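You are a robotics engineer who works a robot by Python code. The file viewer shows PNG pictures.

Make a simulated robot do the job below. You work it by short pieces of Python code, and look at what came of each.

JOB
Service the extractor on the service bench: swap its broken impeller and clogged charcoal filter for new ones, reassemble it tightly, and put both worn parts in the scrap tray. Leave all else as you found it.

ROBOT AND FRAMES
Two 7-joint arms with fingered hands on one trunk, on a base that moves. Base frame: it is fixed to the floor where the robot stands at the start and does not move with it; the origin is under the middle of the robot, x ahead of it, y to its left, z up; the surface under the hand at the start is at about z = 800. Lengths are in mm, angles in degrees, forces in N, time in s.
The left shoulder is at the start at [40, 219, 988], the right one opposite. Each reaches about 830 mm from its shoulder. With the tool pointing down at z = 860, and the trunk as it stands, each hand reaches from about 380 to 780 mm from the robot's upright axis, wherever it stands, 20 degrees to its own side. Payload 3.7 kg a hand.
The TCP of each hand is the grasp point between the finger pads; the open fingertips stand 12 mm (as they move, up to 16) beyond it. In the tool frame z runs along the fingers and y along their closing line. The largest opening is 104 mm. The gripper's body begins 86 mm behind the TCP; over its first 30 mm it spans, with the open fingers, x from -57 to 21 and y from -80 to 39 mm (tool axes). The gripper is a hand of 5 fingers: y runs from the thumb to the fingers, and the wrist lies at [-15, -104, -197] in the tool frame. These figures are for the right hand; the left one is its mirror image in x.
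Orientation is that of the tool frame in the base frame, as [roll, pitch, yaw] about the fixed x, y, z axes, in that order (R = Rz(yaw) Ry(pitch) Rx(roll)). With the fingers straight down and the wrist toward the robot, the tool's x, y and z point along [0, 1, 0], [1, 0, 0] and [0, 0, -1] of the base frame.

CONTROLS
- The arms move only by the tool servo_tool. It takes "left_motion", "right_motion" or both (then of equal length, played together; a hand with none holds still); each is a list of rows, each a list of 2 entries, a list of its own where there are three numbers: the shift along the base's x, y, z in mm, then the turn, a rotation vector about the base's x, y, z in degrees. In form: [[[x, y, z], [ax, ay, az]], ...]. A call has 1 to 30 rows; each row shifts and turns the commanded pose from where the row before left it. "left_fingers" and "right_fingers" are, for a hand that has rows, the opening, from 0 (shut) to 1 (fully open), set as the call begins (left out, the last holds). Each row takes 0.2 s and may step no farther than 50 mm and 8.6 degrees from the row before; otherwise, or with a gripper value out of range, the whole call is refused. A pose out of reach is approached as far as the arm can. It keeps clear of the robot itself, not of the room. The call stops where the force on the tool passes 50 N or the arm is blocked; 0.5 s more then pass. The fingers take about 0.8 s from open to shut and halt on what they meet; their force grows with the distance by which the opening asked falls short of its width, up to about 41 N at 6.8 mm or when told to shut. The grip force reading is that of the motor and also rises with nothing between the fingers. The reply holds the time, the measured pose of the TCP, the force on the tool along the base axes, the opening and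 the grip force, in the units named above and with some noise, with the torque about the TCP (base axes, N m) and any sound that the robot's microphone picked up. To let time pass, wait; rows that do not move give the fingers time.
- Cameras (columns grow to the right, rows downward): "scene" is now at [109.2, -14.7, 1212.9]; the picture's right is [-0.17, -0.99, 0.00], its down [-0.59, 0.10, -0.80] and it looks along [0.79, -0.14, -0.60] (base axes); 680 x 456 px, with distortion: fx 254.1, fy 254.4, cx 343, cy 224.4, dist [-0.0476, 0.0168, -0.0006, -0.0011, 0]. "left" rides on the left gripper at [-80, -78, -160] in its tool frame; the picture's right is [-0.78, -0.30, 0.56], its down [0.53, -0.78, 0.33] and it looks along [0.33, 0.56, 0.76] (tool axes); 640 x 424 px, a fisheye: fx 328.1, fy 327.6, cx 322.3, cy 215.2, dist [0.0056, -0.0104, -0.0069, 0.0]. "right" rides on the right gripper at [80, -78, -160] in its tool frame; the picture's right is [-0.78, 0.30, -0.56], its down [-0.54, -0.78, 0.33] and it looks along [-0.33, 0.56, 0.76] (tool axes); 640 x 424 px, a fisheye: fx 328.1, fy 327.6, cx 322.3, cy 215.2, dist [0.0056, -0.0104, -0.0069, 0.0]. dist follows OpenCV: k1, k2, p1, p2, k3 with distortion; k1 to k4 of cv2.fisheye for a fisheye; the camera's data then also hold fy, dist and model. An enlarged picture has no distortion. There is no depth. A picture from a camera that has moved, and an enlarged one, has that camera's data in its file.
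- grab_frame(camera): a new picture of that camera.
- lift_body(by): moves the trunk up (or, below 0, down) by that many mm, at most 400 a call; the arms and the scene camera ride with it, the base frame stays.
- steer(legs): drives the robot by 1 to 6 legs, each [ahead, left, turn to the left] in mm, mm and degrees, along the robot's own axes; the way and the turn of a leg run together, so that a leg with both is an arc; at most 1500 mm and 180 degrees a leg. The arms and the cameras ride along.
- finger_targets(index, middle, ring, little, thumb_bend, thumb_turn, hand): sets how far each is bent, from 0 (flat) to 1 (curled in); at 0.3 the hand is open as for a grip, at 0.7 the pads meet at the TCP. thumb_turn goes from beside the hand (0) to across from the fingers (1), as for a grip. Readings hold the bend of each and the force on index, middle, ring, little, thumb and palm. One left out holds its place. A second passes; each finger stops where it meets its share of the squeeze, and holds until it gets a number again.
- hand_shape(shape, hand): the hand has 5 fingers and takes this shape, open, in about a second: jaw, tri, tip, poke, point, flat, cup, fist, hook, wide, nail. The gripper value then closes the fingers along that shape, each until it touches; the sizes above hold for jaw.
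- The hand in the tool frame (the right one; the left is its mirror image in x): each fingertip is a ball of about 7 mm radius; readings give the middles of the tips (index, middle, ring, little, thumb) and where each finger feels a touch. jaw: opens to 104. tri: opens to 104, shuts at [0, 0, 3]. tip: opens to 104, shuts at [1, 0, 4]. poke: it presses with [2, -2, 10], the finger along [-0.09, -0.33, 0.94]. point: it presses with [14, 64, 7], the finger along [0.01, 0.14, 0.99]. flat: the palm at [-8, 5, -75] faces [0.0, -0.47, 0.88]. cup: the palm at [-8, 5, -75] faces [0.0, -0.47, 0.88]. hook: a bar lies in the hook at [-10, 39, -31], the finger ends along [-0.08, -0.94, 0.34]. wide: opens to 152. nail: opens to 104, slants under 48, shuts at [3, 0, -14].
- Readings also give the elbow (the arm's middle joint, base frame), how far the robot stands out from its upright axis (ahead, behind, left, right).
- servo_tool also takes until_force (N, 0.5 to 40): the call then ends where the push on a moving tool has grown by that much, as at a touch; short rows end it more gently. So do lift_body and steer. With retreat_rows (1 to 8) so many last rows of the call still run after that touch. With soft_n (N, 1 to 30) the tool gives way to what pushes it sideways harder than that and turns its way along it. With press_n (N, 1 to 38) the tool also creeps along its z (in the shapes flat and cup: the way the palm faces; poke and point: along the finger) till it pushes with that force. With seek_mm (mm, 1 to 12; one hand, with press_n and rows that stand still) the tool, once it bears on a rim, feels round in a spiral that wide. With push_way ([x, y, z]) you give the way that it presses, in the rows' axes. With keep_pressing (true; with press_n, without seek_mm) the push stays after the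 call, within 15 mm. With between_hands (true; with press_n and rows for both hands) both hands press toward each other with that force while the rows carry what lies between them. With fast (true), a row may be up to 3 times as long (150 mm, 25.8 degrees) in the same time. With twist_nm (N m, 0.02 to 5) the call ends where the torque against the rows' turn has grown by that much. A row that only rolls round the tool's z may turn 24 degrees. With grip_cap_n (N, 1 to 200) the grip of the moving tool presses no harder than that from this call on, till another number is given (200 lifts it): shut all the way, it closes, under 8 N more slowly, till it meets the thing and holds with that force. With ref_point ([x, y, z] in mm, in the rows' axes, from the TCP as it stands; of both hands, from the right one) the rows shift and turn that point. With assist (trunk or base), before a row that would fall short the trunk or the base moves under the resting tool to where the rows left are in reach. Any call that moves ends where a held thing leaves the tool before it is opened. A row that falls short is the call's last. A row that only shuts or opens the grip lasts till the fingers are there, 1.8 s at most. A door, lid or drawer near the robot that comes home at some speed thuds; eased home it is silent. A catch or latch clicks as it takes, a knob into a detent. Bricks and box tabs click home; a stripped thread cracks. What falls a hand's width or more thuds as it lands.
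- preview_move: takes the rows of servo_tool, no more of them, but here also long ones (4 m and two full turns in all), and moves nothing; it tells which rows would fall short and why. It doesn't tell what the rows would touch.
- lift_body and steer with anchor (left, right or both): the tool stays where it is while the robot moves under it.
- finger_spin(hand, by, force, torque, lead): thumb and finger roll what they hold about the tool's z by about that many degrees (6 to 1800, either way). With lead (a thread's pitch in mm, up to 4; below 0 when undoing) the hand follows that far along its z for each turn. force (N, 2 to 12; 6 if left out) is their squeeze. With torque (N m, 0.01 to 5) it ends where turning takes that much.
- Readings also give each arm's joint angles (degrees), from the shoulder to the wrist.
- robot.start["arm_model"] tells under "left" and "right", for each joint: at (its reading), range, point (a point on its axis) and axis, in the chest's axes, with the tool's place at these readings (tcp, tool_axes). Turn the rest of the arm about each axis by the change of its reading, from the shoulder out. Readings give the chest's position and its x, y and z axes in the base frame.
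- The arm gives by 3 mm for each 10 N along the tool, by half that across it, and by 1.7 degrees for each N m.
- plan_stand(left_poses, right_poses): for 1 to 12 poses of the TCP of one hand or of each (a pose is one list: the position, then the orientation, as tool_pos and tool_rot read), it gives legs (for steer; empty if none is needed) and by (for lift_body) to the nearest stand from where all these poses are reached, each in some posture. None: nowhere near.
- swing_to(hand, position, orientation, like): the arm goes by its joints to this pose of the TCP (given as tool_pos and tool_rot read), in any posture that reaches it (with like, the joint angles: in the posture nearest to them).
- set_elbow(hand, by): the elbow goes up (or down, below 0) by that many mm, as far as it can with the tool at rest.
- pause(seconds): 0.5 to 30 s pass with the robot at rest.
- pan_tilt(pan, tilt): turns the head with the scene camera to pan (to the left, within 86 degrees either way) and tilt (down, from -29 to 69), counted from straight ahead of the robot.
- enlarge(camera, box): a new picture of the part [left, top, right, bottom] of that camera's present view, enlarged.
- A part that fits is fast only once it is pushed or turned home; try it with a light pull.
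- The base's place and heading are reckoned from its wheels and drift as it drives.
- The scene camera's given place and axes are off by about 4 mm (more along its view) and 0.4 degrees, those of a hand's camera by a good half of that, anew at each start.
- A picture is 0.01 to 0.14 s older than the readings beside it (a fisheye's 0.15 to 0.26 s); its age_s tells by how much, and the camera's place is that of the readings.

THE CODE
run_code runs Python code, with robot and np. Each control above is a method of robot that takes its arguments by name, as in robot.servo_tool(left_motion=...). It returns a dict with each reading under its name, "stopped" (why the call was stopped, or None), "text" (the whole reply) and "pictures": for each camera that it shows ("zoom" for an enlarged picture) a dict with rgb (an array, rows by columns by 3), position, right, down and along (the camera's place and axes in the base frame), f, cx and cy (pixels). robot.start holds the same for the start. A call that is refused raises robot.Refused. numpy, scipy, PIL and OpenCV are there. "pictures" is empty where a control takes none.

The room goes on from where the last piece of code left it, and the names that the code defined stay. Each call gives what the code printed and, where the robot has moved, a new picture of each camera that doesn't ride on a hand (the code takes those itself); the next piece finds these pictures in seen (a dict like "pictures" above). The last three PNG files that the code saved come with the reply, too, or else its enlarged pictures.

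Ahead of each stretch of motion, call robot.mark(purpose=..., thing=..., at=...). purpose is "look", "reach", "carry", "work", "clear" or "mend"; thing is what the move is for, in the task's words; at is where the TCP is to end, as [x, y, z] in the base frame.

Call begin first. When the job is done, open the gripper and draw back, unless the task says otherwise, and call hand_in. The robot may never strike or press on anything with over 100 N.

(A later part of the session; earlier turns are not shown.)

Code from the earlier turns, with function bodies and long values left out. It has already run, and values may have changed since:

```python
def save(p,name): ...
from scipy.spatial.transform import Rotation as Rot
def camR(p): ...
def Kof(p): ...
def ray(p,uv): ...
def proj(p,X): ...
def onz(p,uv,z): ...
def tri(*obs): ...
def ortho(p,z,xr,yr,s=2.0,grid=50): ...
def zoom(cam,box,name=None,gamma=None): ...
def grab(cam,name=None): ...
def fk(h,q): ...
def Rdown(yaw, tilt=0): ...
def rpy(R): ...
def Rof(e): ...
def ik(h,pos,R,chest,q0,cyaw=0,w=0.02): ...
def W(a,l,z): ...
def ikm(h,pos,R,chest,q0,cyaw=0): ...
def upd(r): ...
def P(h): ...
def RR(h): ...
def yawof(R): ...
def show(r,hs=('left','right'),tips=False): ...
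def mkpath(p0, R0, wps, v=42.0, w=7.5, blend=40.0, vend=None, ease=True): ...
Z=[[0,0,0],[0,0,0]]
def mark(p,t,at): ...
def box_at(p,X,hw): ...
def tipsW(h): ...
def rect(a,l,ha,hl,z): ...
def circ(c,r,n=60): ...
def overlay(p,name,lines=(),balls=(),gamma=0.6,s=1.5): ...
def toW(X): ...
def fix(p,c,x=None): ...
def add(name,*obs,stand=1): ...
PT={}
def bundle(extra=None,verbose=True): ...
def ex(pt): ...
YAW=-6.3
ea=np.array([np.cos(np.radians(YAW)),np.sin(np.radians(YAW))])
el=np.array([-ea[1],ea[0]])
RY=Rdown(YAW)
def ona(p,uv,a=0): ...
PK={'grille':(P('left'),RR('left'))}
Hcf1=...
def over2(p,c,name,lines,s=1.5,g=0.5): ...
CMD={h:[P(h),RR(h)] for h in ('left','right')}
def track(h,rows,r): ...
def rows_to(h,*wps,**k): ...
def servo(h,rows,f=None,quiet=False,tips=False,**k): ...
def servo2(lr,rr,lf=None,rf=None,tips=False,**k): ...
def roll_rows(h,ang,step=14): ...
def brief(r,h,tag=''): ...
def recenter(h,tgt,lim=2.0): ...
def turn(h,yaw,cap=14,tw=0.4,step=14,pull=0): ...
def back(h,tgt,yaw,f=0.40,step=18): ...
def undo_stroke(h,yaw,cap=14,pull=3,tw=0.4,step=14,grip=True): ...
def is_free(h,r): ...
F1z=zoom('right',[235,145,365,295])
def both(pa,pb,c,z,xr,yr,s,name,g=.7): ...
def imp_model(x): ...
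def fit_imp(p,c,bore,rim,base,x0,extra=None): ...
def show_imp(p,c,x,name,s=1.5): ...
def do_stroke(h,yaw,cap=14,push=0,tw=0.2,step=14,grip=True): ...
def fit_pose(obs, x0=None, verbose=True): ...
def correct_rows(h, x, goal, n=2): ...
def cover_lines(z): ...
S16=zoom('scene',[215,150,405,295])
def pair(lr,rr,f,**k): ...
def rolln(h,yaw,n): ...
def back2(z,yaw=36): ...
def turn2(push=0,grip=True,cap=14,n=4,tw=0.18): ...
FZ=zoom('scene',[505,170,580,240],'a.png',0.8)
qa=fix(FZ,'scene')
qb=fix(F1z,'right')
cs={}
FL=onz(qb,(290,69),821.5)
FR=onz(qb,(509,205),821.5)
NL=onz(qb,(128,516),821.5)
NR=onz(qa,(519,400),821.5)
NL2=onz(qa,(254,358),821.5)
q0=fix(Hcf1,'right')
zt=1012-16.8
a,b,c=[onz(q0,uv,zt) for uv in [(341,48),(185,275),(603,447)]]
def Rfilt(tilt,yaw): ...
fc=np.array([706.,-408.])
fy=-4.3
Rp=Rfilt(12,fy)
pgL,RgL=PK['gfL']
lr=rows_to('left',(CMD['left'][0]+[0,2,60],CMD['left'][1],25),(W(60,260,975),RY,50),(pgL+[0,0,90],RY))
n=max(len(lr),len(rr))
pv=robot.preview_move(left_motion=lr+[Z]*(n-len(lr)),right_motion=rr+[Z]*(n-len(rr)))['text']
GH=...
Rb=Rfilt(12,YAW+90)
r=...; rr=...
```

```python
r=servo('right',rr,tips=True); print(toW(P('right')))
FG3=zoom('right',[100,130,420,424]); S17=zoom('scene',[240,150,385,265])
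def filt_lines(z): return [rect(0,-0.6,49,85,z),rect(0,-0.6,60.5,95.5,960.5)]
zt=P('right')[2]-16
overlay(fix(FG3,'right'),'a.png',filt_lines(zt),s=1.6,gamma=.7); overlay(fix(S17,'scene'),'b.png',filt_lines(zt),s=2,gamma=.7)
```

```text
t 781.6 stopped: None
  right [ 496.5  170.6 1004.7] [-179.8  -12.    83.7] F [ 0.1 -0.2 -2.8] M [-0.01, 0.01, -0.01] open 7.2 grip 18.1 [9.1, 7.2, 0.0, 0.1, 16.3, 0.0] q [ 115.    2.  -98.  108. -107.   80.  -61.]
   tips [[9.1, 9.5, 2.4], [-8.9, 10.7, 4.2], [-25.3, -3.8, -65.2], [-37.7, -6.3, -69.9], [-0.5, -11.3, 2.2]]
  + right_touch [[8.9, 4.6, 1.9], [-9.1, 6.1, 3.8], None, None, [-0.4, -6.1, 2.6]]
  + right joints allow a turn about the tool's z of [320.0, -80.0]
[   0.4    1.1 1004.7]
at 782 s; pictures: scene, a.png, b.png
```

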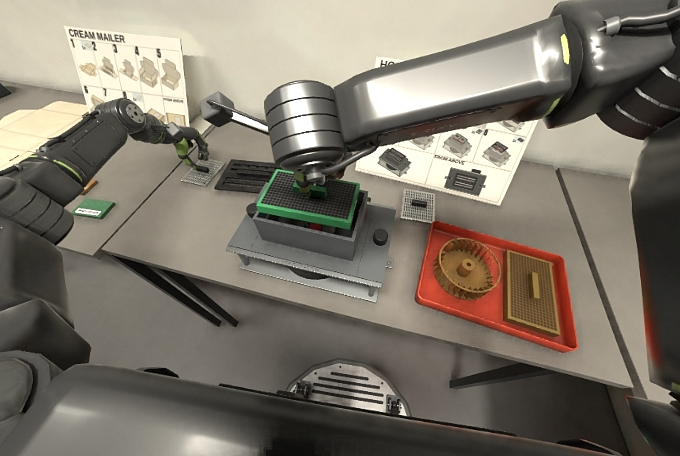

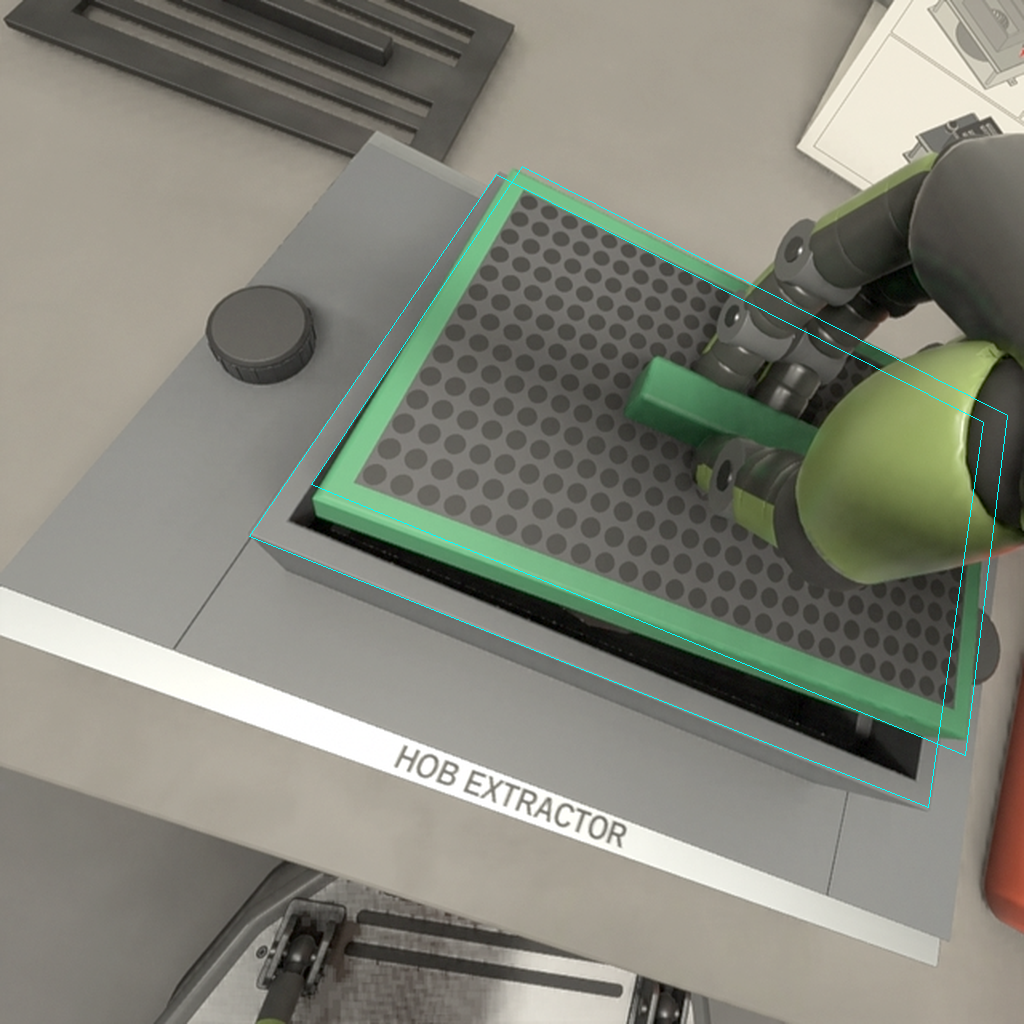

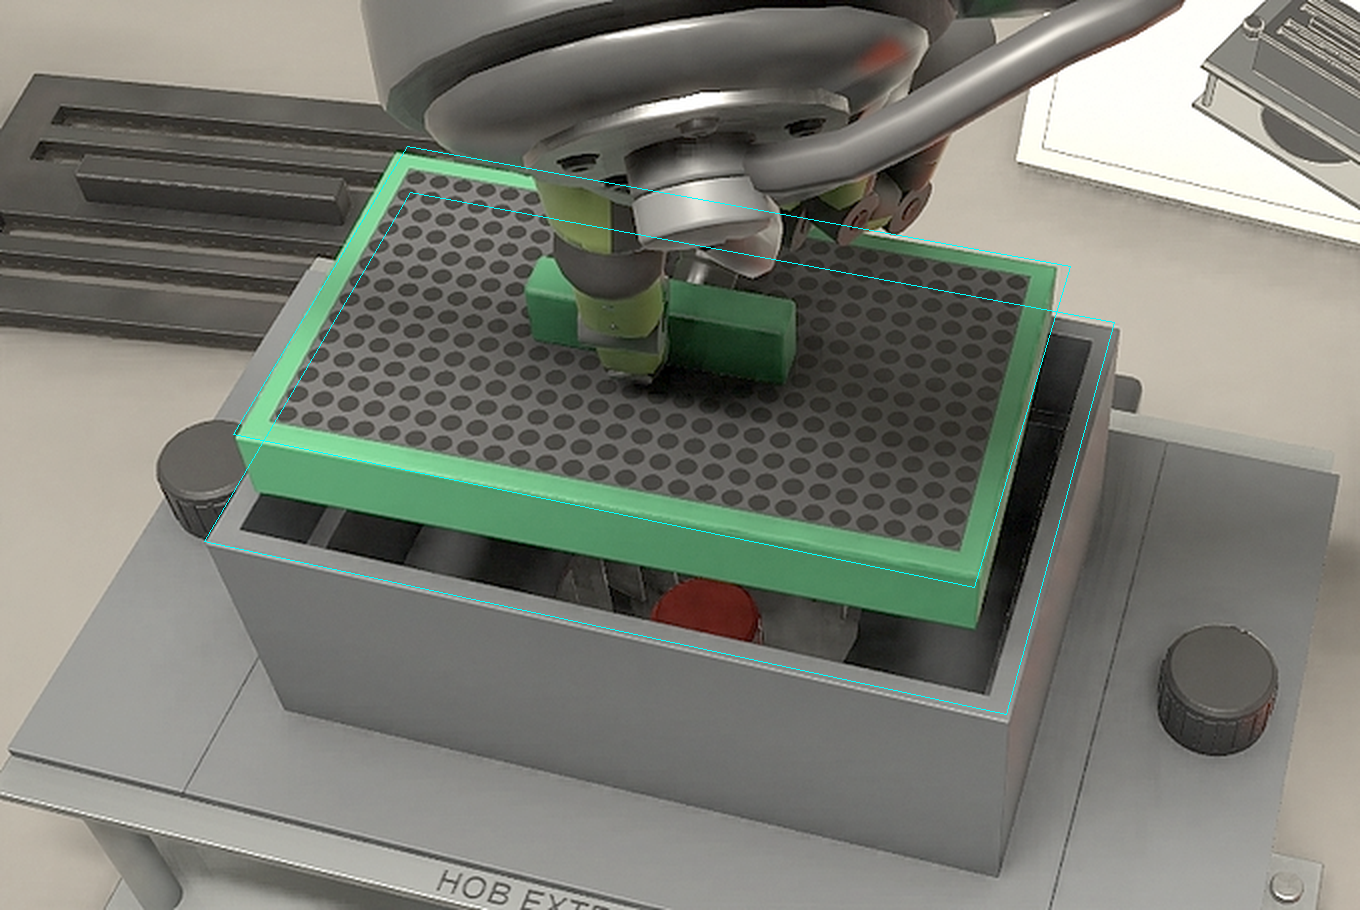

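```python
qs=fix(S17,'scene'); qh=fix(FG3,'right')
def A(q,uv,s,m): return (q,np.array(uv)/s,m)
ob=[A(qs,(207,544),2,(-60.5,95.5,0)),A(qs,(1007,719),2,(-60.5,-95.5,0)),A(qs,(1119,326),2,(60.5,-95.5,0)),A(qh,(250,539),1.6,(-60.5,95.5,0)),A(qh,(928,809),1.6,(-60.5,-95.5,0)),A(qh,(499,177),1.6,(60.5,95.5,0))]
xb,_=fit_pose(ob,np.array([0,0,960.5,0,0,0]))
for ha,hl in ((49,85),(48.5,84),(48,83.5)):
    of=[A(qs,(396,152),2,(ha,hl,0)),A(qs,(1056,266),2,(ha,-hl,0)),A(qs,(236,436),2,(-ha,hl,0)),A(qs,(975,578),2,(-ha,-hl,0)),A(qs,(258,493),2,(-ha,hl,-18)),A(qs,(977,627),2,(-ha,-hl,-18)),
        A(qh,(515,170),1.6,(ha,hl,0)),A(qh,(312,495),1.6,(-ha,hl,0)),A(qh,(965,739),1.6,(-ha,-hl,0))]
    xf,_=fit_pose(of,np.array([0,0,988.,0,0,0]))
q=fix(S16,'scene')
print('ledge',[toW(onz(q,np.array(uv)/1.6,932)) for uv in [(413,192),(404,184)]], 'inner rim',[toW(onz(q,np.array(uv)/1.6,960.5)) for uv in [(393,131),(816,211),(276,332),(752,436)]])
```

```text
pose [-0.33, -1.32, 959.79, 0.01, -0.13, -0.15] res [-0.1, 0.0, 0.2, 0.1, -0.6, 0.0, 0.4, -0.2, 0.1, 0.3, -0.2, -0.2]
pose [1.21, 0.3, 986.83, 0.58, 0.94, 1.74] res [0.5, 0.4, 1.7, -0.5, -0.6, 0.9, 1.3, 0.2, -0.9, -0.4, 0.2, 0.3, -1.2, -0.3, -0.3, -1.0, -0.2, 0.0]
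pose [0.18, 0.06, 988.22, 0.99, 0.77, 1.93] res [0.4, 0.1, 0.5, -0.5, -0.1, 0.5, 0.6, -0.1, -0.5, -0.8, -0.6, 0.0, -0.7, 0.3, 0.5, 0.1, -0.4, 0.2]
pose [-0.56, -0.1, 989.12, 1.15, 0.38, 1.97] res [0.1, -0.1, -0.0, -0.4, 0.2, 0.3, 0.2, -0.2, -0.2, -1.1, -1.0, -0.2, -0.5, 0.8, 1.0, 0.5, -0.5, 0.3]
ledge [array([ 48.2,  82.2, 932. ]), array([ 51.7,  87.8, 932. ])] inner rim [array([ 54.4,  87.8, 960.5]), array([ 53.3, -92.3, 960.5]), array([-55.4,  87.7, 960.5]), array([-56.5, -92.2, 960.5])]
at 782 s; pictures: none, as the robot has not moved
```

```python
xf=np.array([0.0,0.05,988.3,1.0,0.7,2.05])
mark('work','new charcoal filter',W(0,-0.5,923))
rows=correct_rows('right',xf,(-0.6,-1.4,984))
r=servo('right',rows+[[[0,0,-9],[0,0,0]],[[0,0,-9],[0,0,0]],[[0,0,-6],[0,0,0]],[[0,0,-3],[0,0,0]]],until_force=4,quiet=True); brief(r,'right','in')
FG4=zoom('right',[100,130,420,424]); S18=zoom('scene',[240,150,385,265])
zt=P('right')[2]-16
def filt_lines(z): return [rect(-0.6,-1.4,48.5,84,z),rect(-0.4,-1.3,60.5,95.5,960),rect(-0.6,-1.4,50,85.5,932)]
overlay(fix(FG4,'right'),'a.png',filt_lines(zt),s=1.6,gamma=.7); overlay(fix(S18,'scene'),'b.png',filt_lines(zt),s=2,gamma=.7)
```

```text
in t 784.2 [  0.7  -1.1 973. ] yaw -2.1 F [-1.2 -0.6 -2.9] Mz 0.01 op 7.1 ff [9.3, 7.0, 0.1, 0.0, 16.3, 0.0] tips [9.1 9.5 2.4] [ -0.5 -11.3   2.2] touch [[8.5, 4.7, 2.6], [-8.8, 5.5, 3.4], [-0.4, -6.2, 3.2]]
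at 784 s; pictures: scene, a.png, b.png
```

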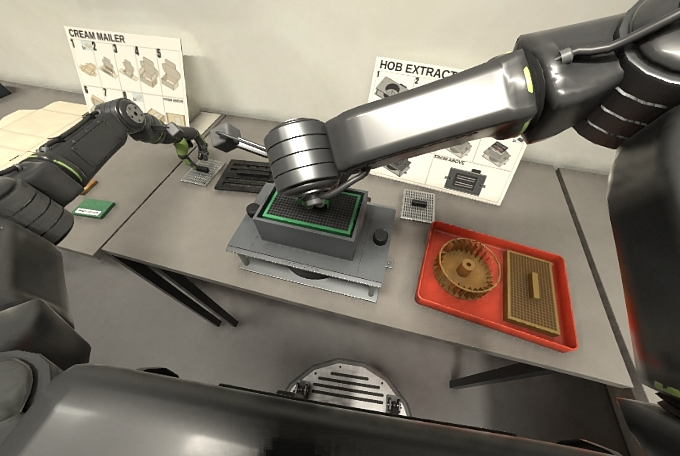

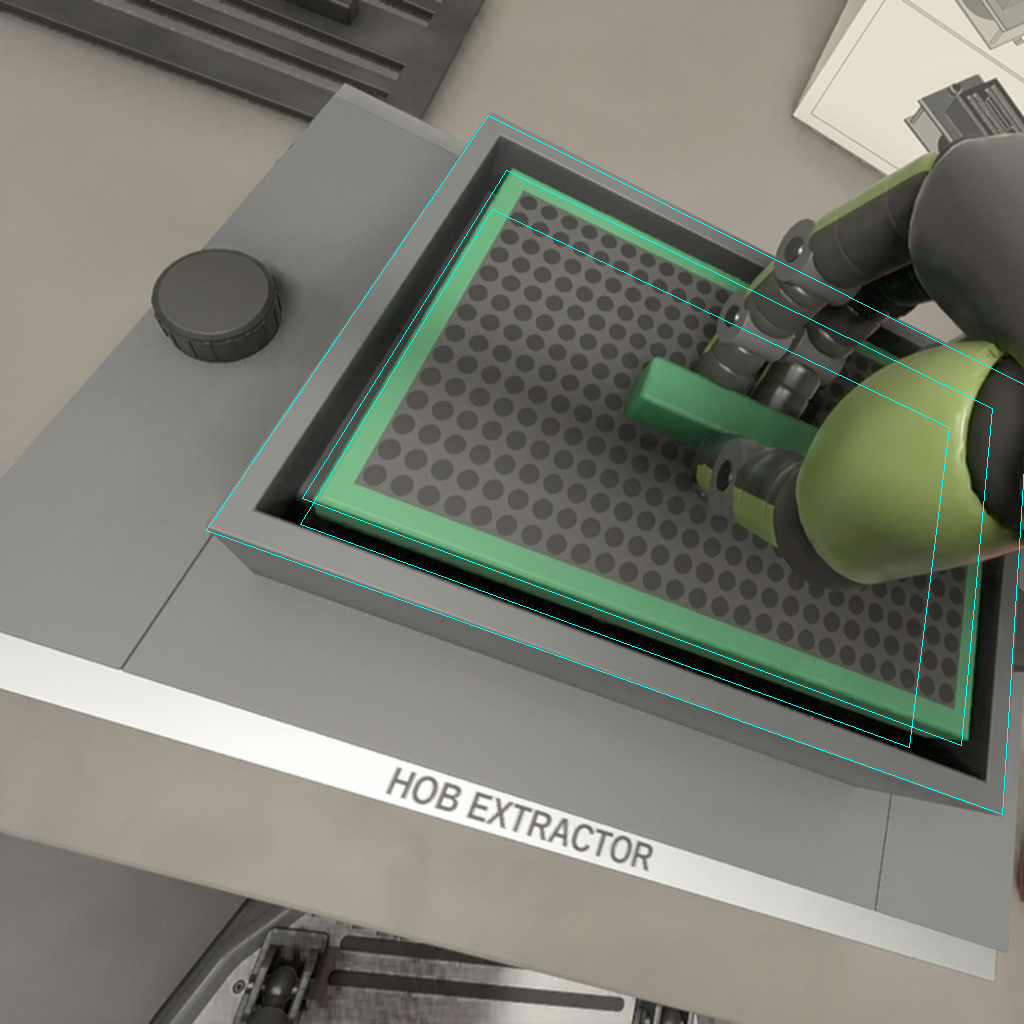

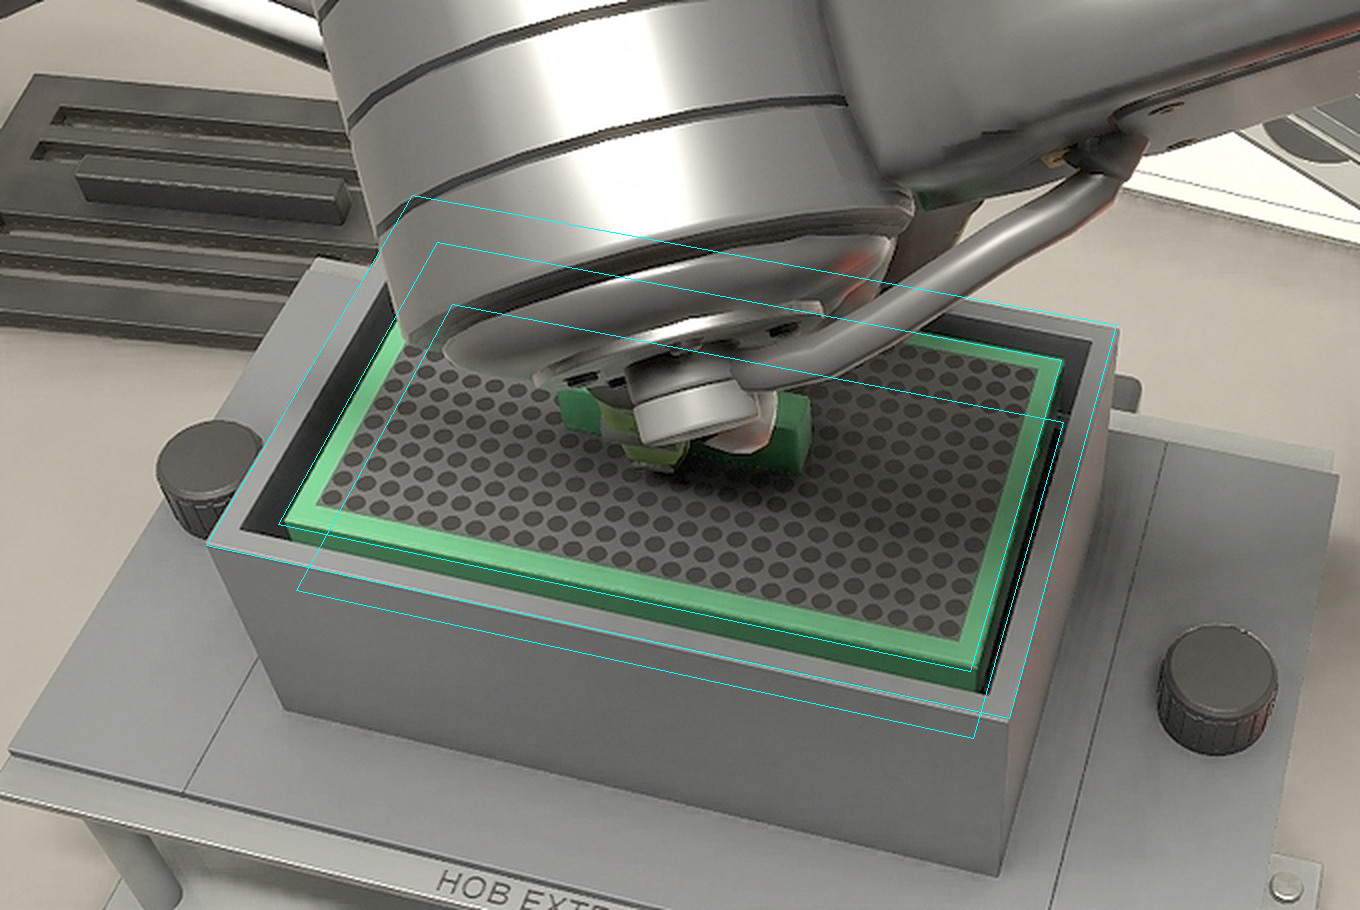

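```python
d=0.6*np.r_[el,0]-0.6*np.r_[ea,0]
r=servo('right',[[(d+[0,0,-2]).tolist(),[0,0,0]]]+[[[0,0,-2.5],[0,0,0]]]*4+[[[0,0,-4.5],[0,0,0]]]*10,until_force=4.5,quiet=True); brief(r,'right','in')
FG5=zoom('right',[100,130,420,424]); zt=P('right')[2]-16
overlay(fix(FG5,'right'),'a.png',filt_lines(zt),s=1.6,gamma=.7)
```

```text
in t 787.7 [ -0.5   1.2 924.6] yaw -2.0 F [-0.1  0.8 -1.9] Mz 0.01 op 6.5 ff [11.2, 6.3, 0.0, 0.1, 17.1, 0.0] tips [10.4  8.8  3.1] [  0.7 -12.4   3.7] touch [[8.9, 5.2, 3.2], [-7.7, 4.6, 3.9], [1.0, -6.6, 3.2]] stopped in row 15 (right hand): the force on the tool changed by as much as was asked; the commanded pose now lies on the row's line, as far along as the tool got
at 788 s; pictures: scene, a.png
```

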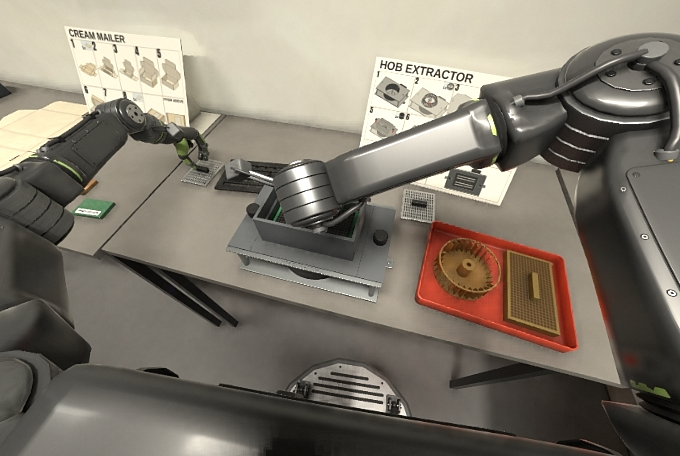

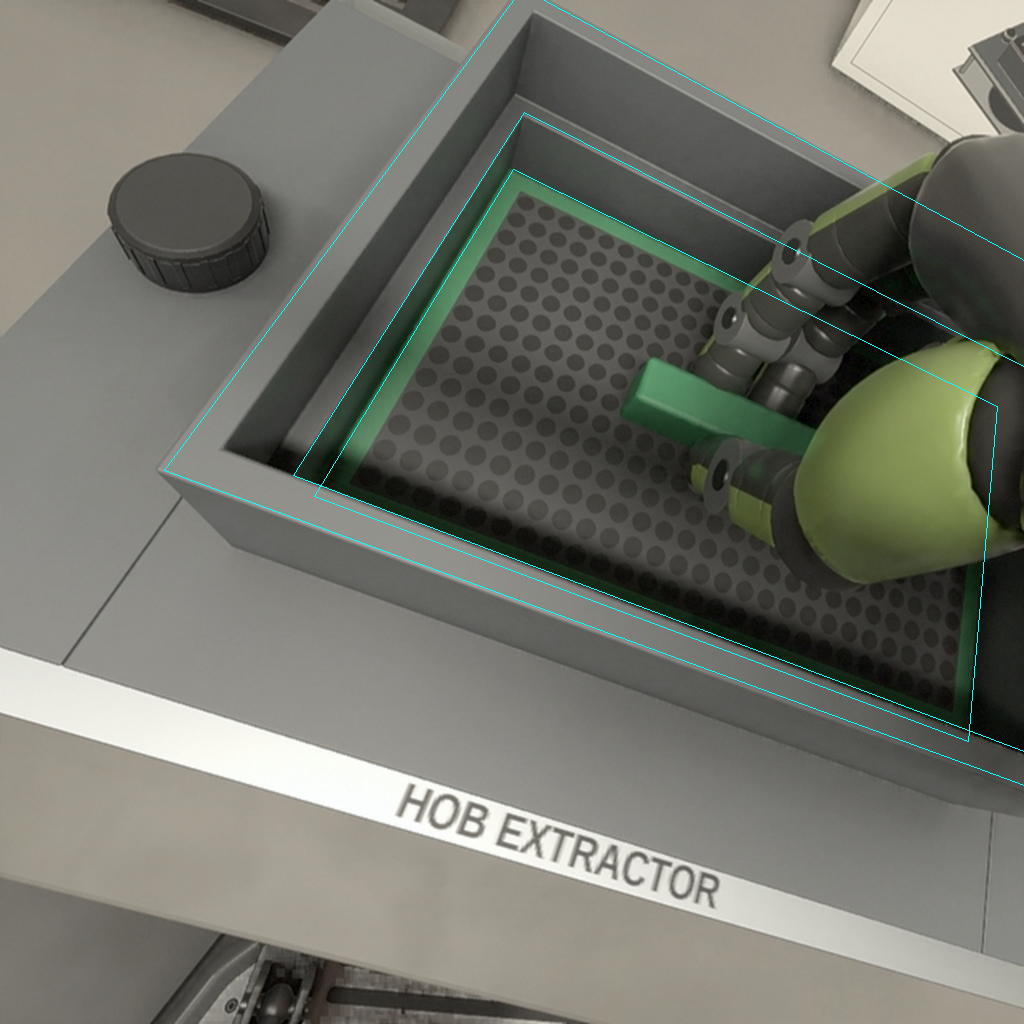

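```python
r=servo('right',[[[0,0,-1.5],[0,0,0]],[[0,0,-1.2],[0,0,0]],Z],quiet=True); brief(r,'right','seat')
mark('clear','new charcoal filter',W(0,0,1000))
r=servo('right',[[[0,0,1.5],[0,0,0]],Z,Z],f=0.2,quiet=True); brief(r,'right','open')
q=fix(GH,'left'); cs=[toW(onz(q,np.array(uv)/1.5,807.5)) for uv in [(602,114),(876,682),(390,864)]]; print(cs)
FRc,NRc,NLc=cs; cg=(FRc+NLc)/2; yg=np.degrees(np.arctan2(FRc[1]-NRc[1],FRc[0]-NRc[0])); yg2=np.degrees(np.arctan2(NLc[1]-NRc[1],NLc[0]-NRc[0]))-90
print(cg,yg,yg2,np.linalg.norm(FRc-NRc),np.linalg.norm(NLc-NRc),toW(pgL))
yg=(yg+yg2)/2; RgL=Rdown(YAW+yg); pgR,_=PK['gfR']
mark('reach','grease filters',W(cg[0],cg[1],820.5))
rr=rows_to('right',(CMD['right'][0]+[0,0,85],Rb,35),(pgR+[-20,20,180],RY,70),(pgR+[0,0,26],RY))
lr=[Z]*6+rows_to('left',(W(cg[0],cg[1],820.8),RgL),v=8)
r=servo2(lr,rr,lf=0.27,rf=0.2,tips=True)
T=tipsW('right'); g=grab('right'); GHR=zoom('right',box_at(g,pgR+[0,0,5],110)); w=toW(pgR)
overlay(fix(GHR,'right'),'b.png',[rect(w[0],w[1],5,20,821.5),rect(w[0],w[1],53,43.5,807.5)],[(T[i],7) for i in (0,1,4)])
S19=zoom('scene',[240,165,375,265]); overlay(fix(S19,'scene'),'a.png',filt_lines(907)+[rect(-0.6,-1.4,5,30,925.5)],s=2,gamma=.7)
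```

```text
seat t 788.3 [ -0.6   1.1 924.2] yaw -2.1 F [0.4 0.  3.9] Mz 0.0 op 6.5 ff [11.6, 6.7, 0.1, 0.0, 17.7, 0.0] tips [10.4  8.8  3.1] [  0.7 -12.4   3.7] touch [[8.9, 4.8, 3.1], [-8.2, 4.8, 3.0], [0.8, -7.1, 3.2]]  
open t 789.4 [ -2.2   0.4 923.7] yaw -2.2 F [-0.2  0.3  1.7] Mz -0.02 op 20.9 ff [0.1, 1.9, 0.0, 0.1, 0.1, 0.0] tips [ 9.2 17.3  4.1] [  0.2 -18.9   3.1] touch [[-13.5, 16.0, 10.9]]  
[array([217.9, 374.1, 807.5]), array([110.5, 378. , 807.5]), array([114.9, 467.3, 807.5])]
[166.4 420.7 807.5] -2.0881392775403507 -2.820769789006661 107.54975981795923 89.3988700302441 [166.1 418.3 819.6]
t 792.5 stopped: None
  left [708.  568.6 821.8] [179.7   0.   81.4] F [-0.4 -0.5  0.7] M [-0.01, 0.01, -0.01] open 28.3 grip 0.0 [0.0, 0.0, 0.0, 0.0, 0.1, 0.0] q [ 69.  52. -69.  41.  96. -49. -30.]
   tips [[-8.5, 21.2, 3.7], [8.7, 21.3, 4.2], [25.8, -6.5, -54.8], [36.1, -8.4, -61.8], [0.0, -21.7, 3.0]]
  right [663.6 -78.2 845. ] [-179.9    0.    83.6] F [-0.2 -0.4 -0.6] M [0.04, -0.04, 0.01] open 20.6 grip 0.0 [0.0, 0.1, 0.0, 0.0, 0.0, 0.0] q [  96.   31. -114.   95. -126.   60.  -94.]
   tips [[8.9, 18.2, 3.8], [-9.0, 18.2, 3.6], [-24.9, -7.2, -55.5], [-36.7, -7.9, -62.1], [0.1, -17.7, 3.2]]
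  + left joints allow a turn about the tool's z of [10.0, -100.0]
  + right joints allow a turn about the tool's z of [110.0, -40.0]
at 793 s; pictures: scene, b.png, a.png
```

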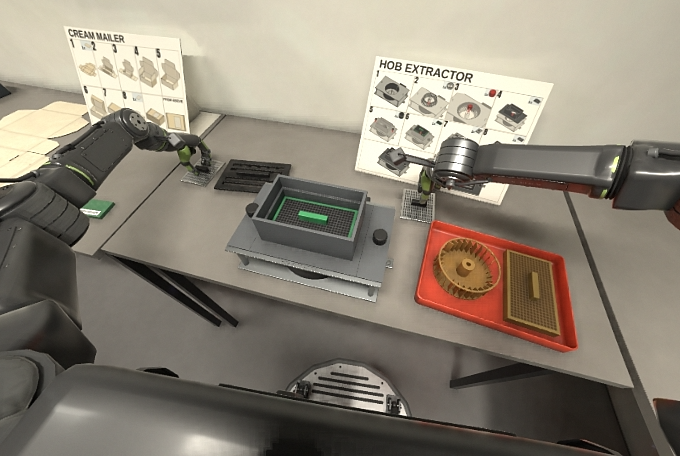

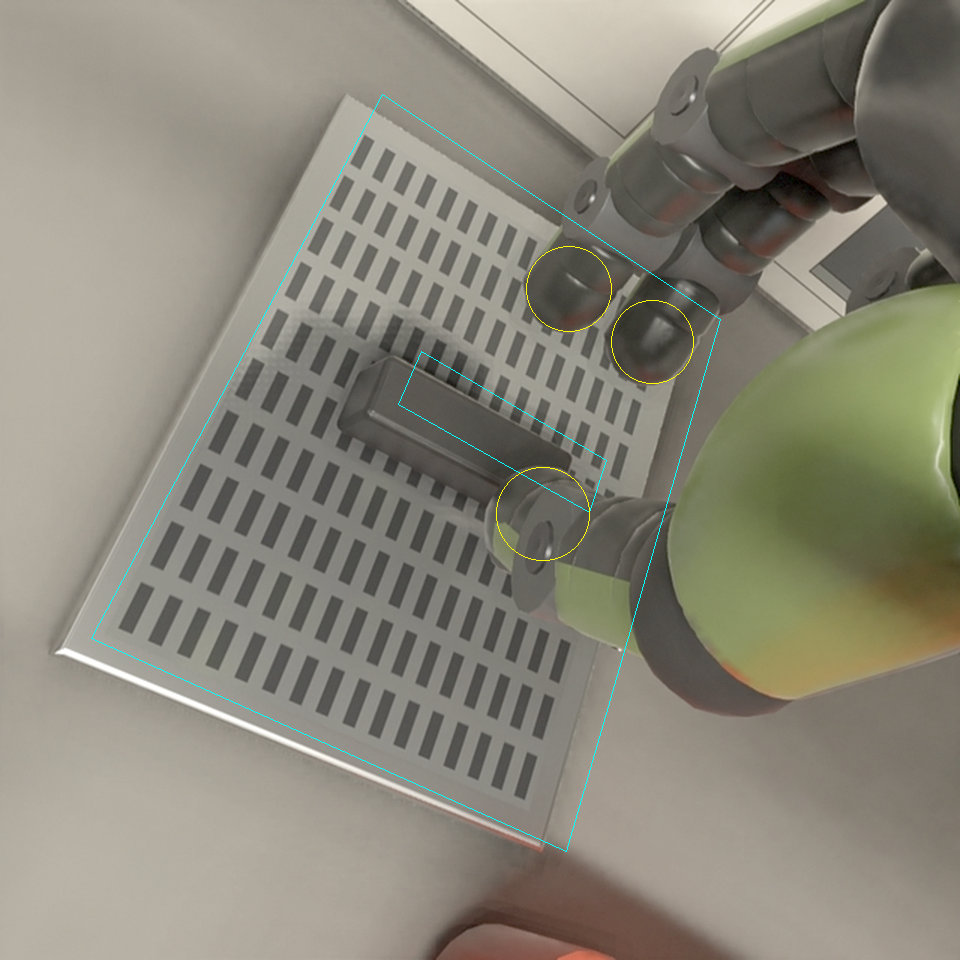

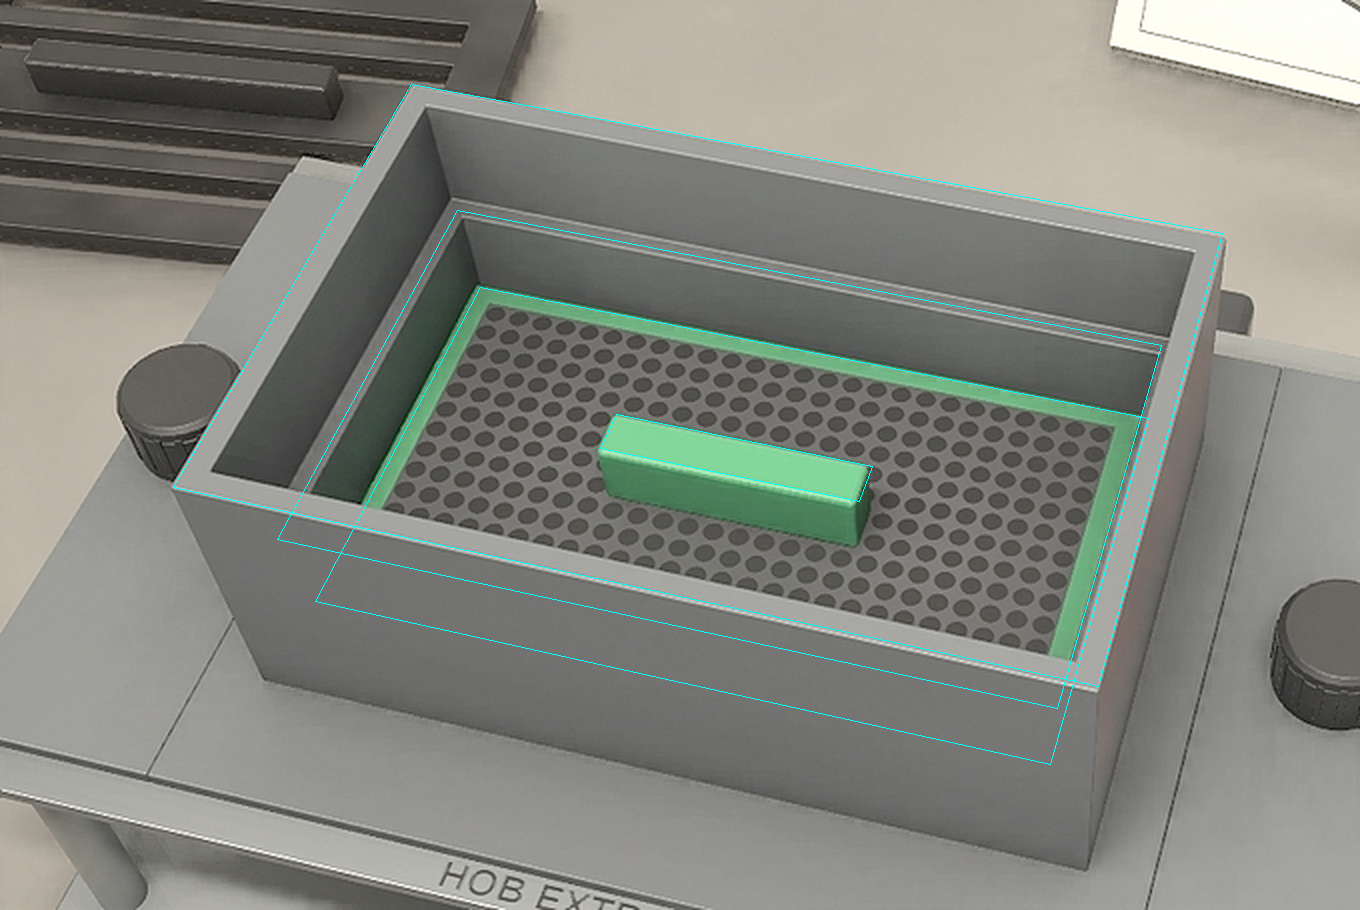

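```python
q=fix(GHR,'right'); cs=[toW(onz(q,np.array(uv)/1.5,807.5)) for uv in [(346,95),(55,651),(542,848)]]; print(cs)
FLc,NLc,NRc=cs; cr=(FLc+NRc)/2; y1=np.degrees(np.arctan2(FLc[1]-NLc[1],FLc[0]-NLc[0])); y2=np.degrees(np.arctan2(NLc[1]-NRc[1],NLc[0]-NRc[0]))-90
print(cr,y1,y2,np.linalg.norm(FLc-NLc),np.linalg.norm(NLc-NRc),toW(pgR))
RgR=Rdown(YAW+(y1+y2)/2)
r=servo('right',rows_to('right',(W(cr[0],cr[1],821.5),RgR),v=9),f=0.27,quiet=True); brief(r,'right','down')
mark('work','grease filters',P('left'))
r=servo2([Z]*3,[Z]*3,lf=0,rf=0,grip_cap_n=14); brief(r,'left'); brief(r,'right')
gz={h:P(h)[2] for h in ('left','right')}
if min(r['left_opening'],r['right_opening'])>3:
    mark('carry','left grease filter',W(-0.6,43.5,952))
    lr=[[[0,0,3],[0,0,0]]]+mkpath(CMD['left'][0]+[0,0,3],CMD['left'][1],[(CMD['left'][0]+[-10,-10,160],RY,80),(W(10,90,1005),RY,30),(W(-0.6,43.5,1000),RY,10),(W(-0.6,43.5,986),RY)])
    r=servo('left',lr,tips=True); print(toW(P('left')))
    GL1=zoom('left',[240,150,520,424]); S20=zoom('scene',[240,150,345,240])
    def gf_lines(l,z): return [rect(-0.6,l,53.5,44.3,z),rect(-0.4,-1.3,60.5,95.5,960),rect(-0.4,-1.3,54.7,89.8,960)]
    zt=P('left')[2]-(gz['left']-807.5)
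    overlay(fix(GL1,'left'),'a.png',gf_lines(43.5,zt),s=1.6,gamma=.7); overlay(fix(S20,'scene'),'b.png',gf_lines(43.5,zt),s=2,gamma=.7)
```

```text
[array([ 241.2, -177. ,  807.5]), array([ 136.6, -179.3,  807.5]), array([ 138.9, -265.3,  807.5])]
[ 190.1 -221.2  807.5] 1.2628054871128165 1.5160324937972263 104.60695203107488 86.02806698817884 [ 193.  -226.5  820.2]
down t 794.2 [ 189.  -221.5  822.1] yaw 1.4 F [-0.7 -0.6  0.2] Mz 0.02 op 26.2 ff [0.1, 0.0, 0.1, 0.0, 0.0, 0.0] tips [ 9.  21.2  3.8] [  0.8 -21.8   2.8] touch []  
t 796.6 stopped: None
  left [707.5 568.5 821.7] [179.7   0.   81.4] F [ 1.1 -0.2  0.2] M [0.02, 0.0, 0.0] open 8.3 grip 14.2 [5.8, 6.8, 0.0, 0.0, 12.5, 0.0] q [ 69.  53. -69.  41.  96. -49. -29.]
  right [659.8 -71.2 822.2] [179.9   0.2  85.1] F [-1.2 -0.2 -0.6] M [-0.03, -0.03, 0.0] open 7.3 grip 13.8 [6.4, 7.4, 0.1, 0.0, 13.7, 0.1] q [  94.   30. -115.   94. -130.   58.  -92.]
  + left_mean force [0.06, 0.16, -0.12]
  + left_touch [[-7.1, 6.6, 3.3], [9.5, 4.7, 3.9], None, None, [0.5, -5.7, 2.7]]
  + right_mean force [0.06, 0.05, 0.06]
  + right_touch [[9.0, 5.4, 4.2], [-8.9, 6.2, 4.4], None, None, [0.2, -5.6, 3.2]]
  + left joints allow a turn about the tool's z of [10.0, -100.0]
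  + right joints allow a turn about the tool's z of [110.0, -40.0]
 t 796.6 [166.5 419.7 821.7] yaw -2.3 F [ 0.1  0.2 -0.1] Mz 0.0 op 8.3 ff [5.8, 6.8, 0.0, 0.0, 12.5, 0.0] tips [-7.9 11.1  2.9] [  0.1 -11.5   3.5] touch [[-7.1, 6.6, 3.3], [9.5, 4.7, 3.9], [0.5, -5.7, 2.7]]  
 t 796.6 [ 189.3 -221.3  822.2] yaw 1.4 F [0.1 0.1 0.1] Mz 0.0 op 7.3 ff [6.4, 7.4, 0.1, 0.0, 13.7, 0.1] tips [ 8.4 10.1  4.3] [ -0.4 -10.8   3.1] touch [[9.0, 5.4, 4.2], [-8.9, 6.2, 4.4], [0.2, -5.6, 3.2]]  
t 801.1 stopped: None
  left [500.1 212.  985.5] [-179.8    0.1   83.4] F [ 0.8 -0.2 -0.9] M [0.01, 0.0, 0.03] open 8.2 grip 14.4 [5.5, 6.7, 0.0, 0.0, 12.2, 0.0] q [ 89.  55. -76. 134.  64. -89.  71.]
   tips [[-8.6, 10.4, 3.5], [9.3, 9.7, 3.6], [24.8, -3.4, -65.6], [37.5, -6.1, -69.8], [0.1, -11.5, 3.5]]
  + left_touch [[-9.3, 6.1, 2.9], [9.5, 5.6, 4.8], None, None, [1.3, -5.9, 2.6]]
  + right_touch [[8.3, 6.7, 3.8], [-8.6, 6.3, 4.2], None, None, [-0.4, -6.0, 2.9]]
  + left joints allow a turn about the tool's z of [230.0, -130.0]
[ -0.5  42.6 985.5]
at 801 s; pictures: scene, a.png, b.png
```

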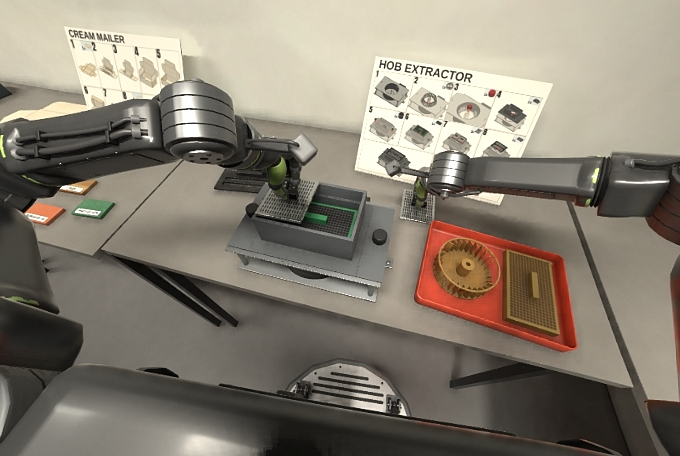

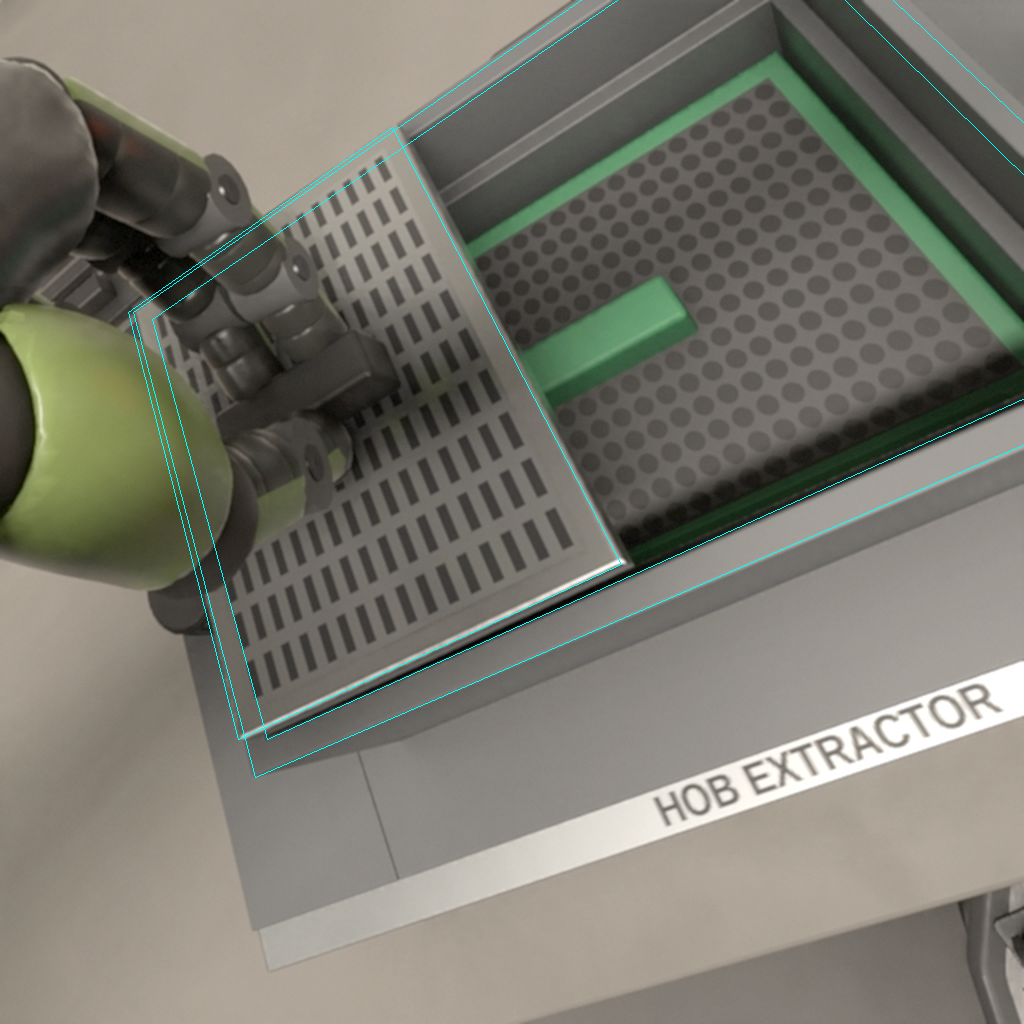

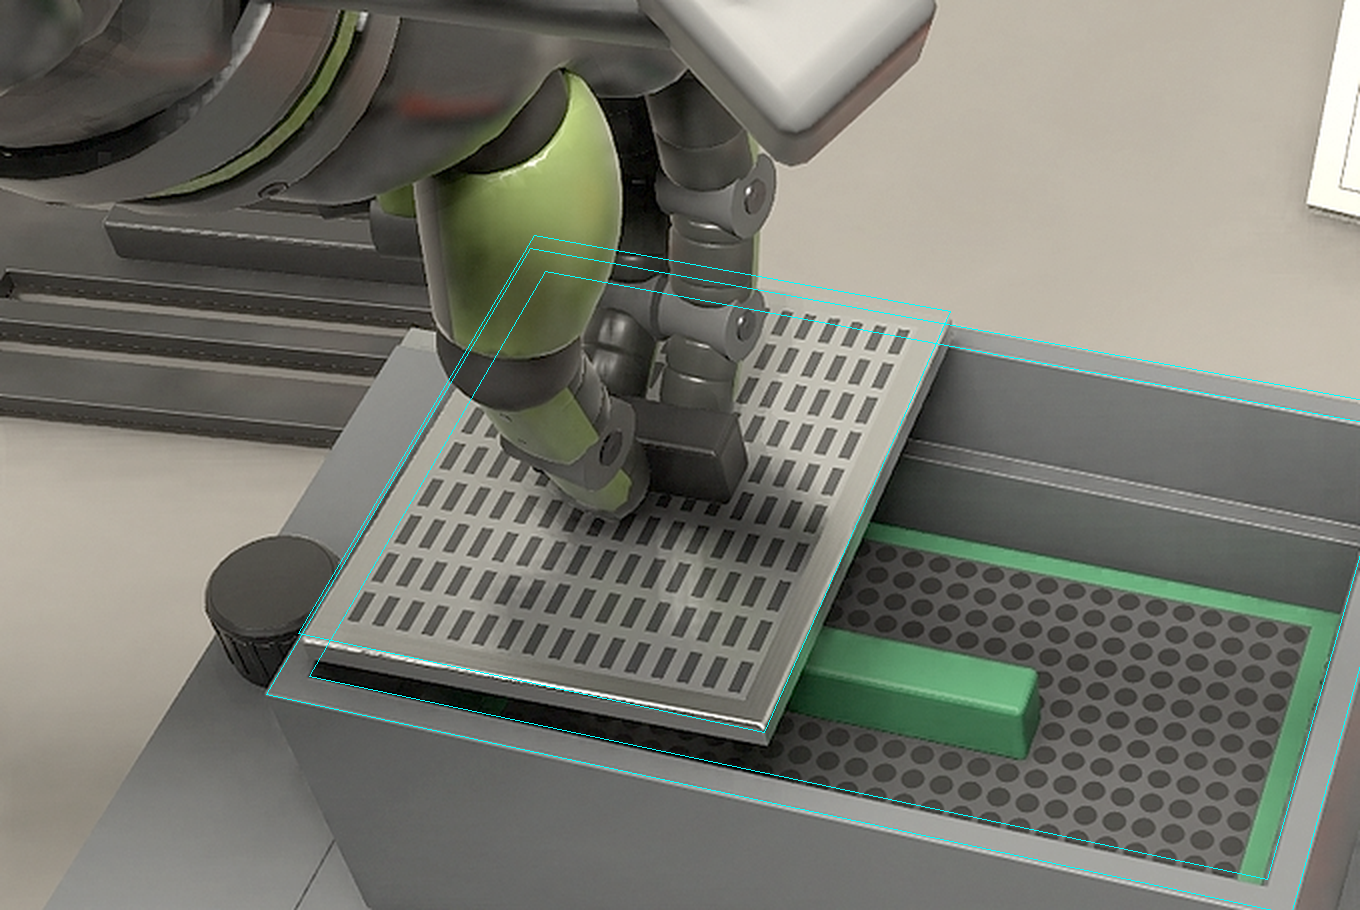

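```python
qs=fix(S20,'scene'); qh=fix(GL1,'left')
for ha,hl in ((53.5,44.3),(53,43.8),(52.5,43.5)):
    of=[A(qs,(302,637),2,(-ha,hl,0)),A(qs,(766,727),2,(-ha,-hl,0)),A(qs,(953,313),2,(ha,-hl,0)),A(qs,(768,745),2,(-ha,-hl,-6)),A(qs,(309,655),2,(-ha,hl,-6)),
        A(qh,(398,126),1.6,(ha,-hl,0)),A(qh,(630,563),1.6,(-ha,-hl,0)),A(qh,(240,737),1.6,(-ha,hl,0))]
    xg,_=fit_pose(of,np.array([0,43,971.,0,0,0]))
print([toW(onz(qs,np.array(uv)/2,960)) for uv in [(267,694),(311,677),(1269,884)]], toW(onz(qh,np.array((257,777))/1.6,960)))
```

```text
pose [-1.05, 42.41, 971.57, -1.24, 1.24, -0.12] res [-0.2, -0.5, 0.1, -0.0, 0.5, 0.1, 0.7, 0.5, 0.3, 0.1, -0.2, -0.1, -1.1, 0.3, 0.3, 0.5]
pose [-1.86, 41.86, 972.84, -0.78, 0.76, -0.14] res [0.3, -0.8, -0.0, -0.0, 0.0, 0.1, 0.5, 0.5, 0.8, -0.2, -0.3, 0.3, -1.0, 0.6, 0.5, 0.7]
pose [-2.56, 41.46, 973.86, -0.54, 0.24, -0.2] res [0.7, -1.1, -0.1, -0.0, -0.3, -0.0, 0.4, 0.4, 1.2, -0.5, -0.3, 0.5, -0.9, 0.9, 0.7, 0.7]
[array([-60.9,  94.1, 960. ]), array([-55.3,  88.1, 960. ]), array([-55.9, -91.7, 960. ])] [-60.9  93.7 960. ]
at 801 s; pictures: none, as the robot has not moved
```

```python
xg=np.array([-1.3,42.2,972,-1.0,1.0,0.0])
mark('work','left grease filter',W(0,44,952))
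rows=correct_rows('left',xg,(-0.6,41.6,969))
r=servo('left',rows+[[[0,0,-2],[0,0,0]]]*5,until_force=2.5,quiet=True); brief(r,'left','in')
GL2=zoom('left',[240,150,520,424]); S21=zoom('scene',[240,150,345,240])
zt=P('left')[2]-13.6
overlay(fix(GL2,'left'),'a.png',gf_lines(43.2,zt),s=1.6,gamma=.7); overlay(fix(S21,'scene'),'b.png',gf_lines(43.2,zt),s=2,gamma=.7)
```

```text
in t 802.8 [  0.3  41.4 972.5] yaw -0.3 F [ 0.1  0.  -0.6] Mz 0.0 op 8.2 ff [5.6, 6.7, 0.1, 0.0, 12.2, 0.0] tips [-8.6 10.4  3.5] [  1.1 -10.9   2.8] touch [[-8.5, 5.5, 3.3], [9.4, 6.5, 3.5], [0.7, -6.2, 3.2]]
at 803 s; pictures: scene, a.png, b.png
```

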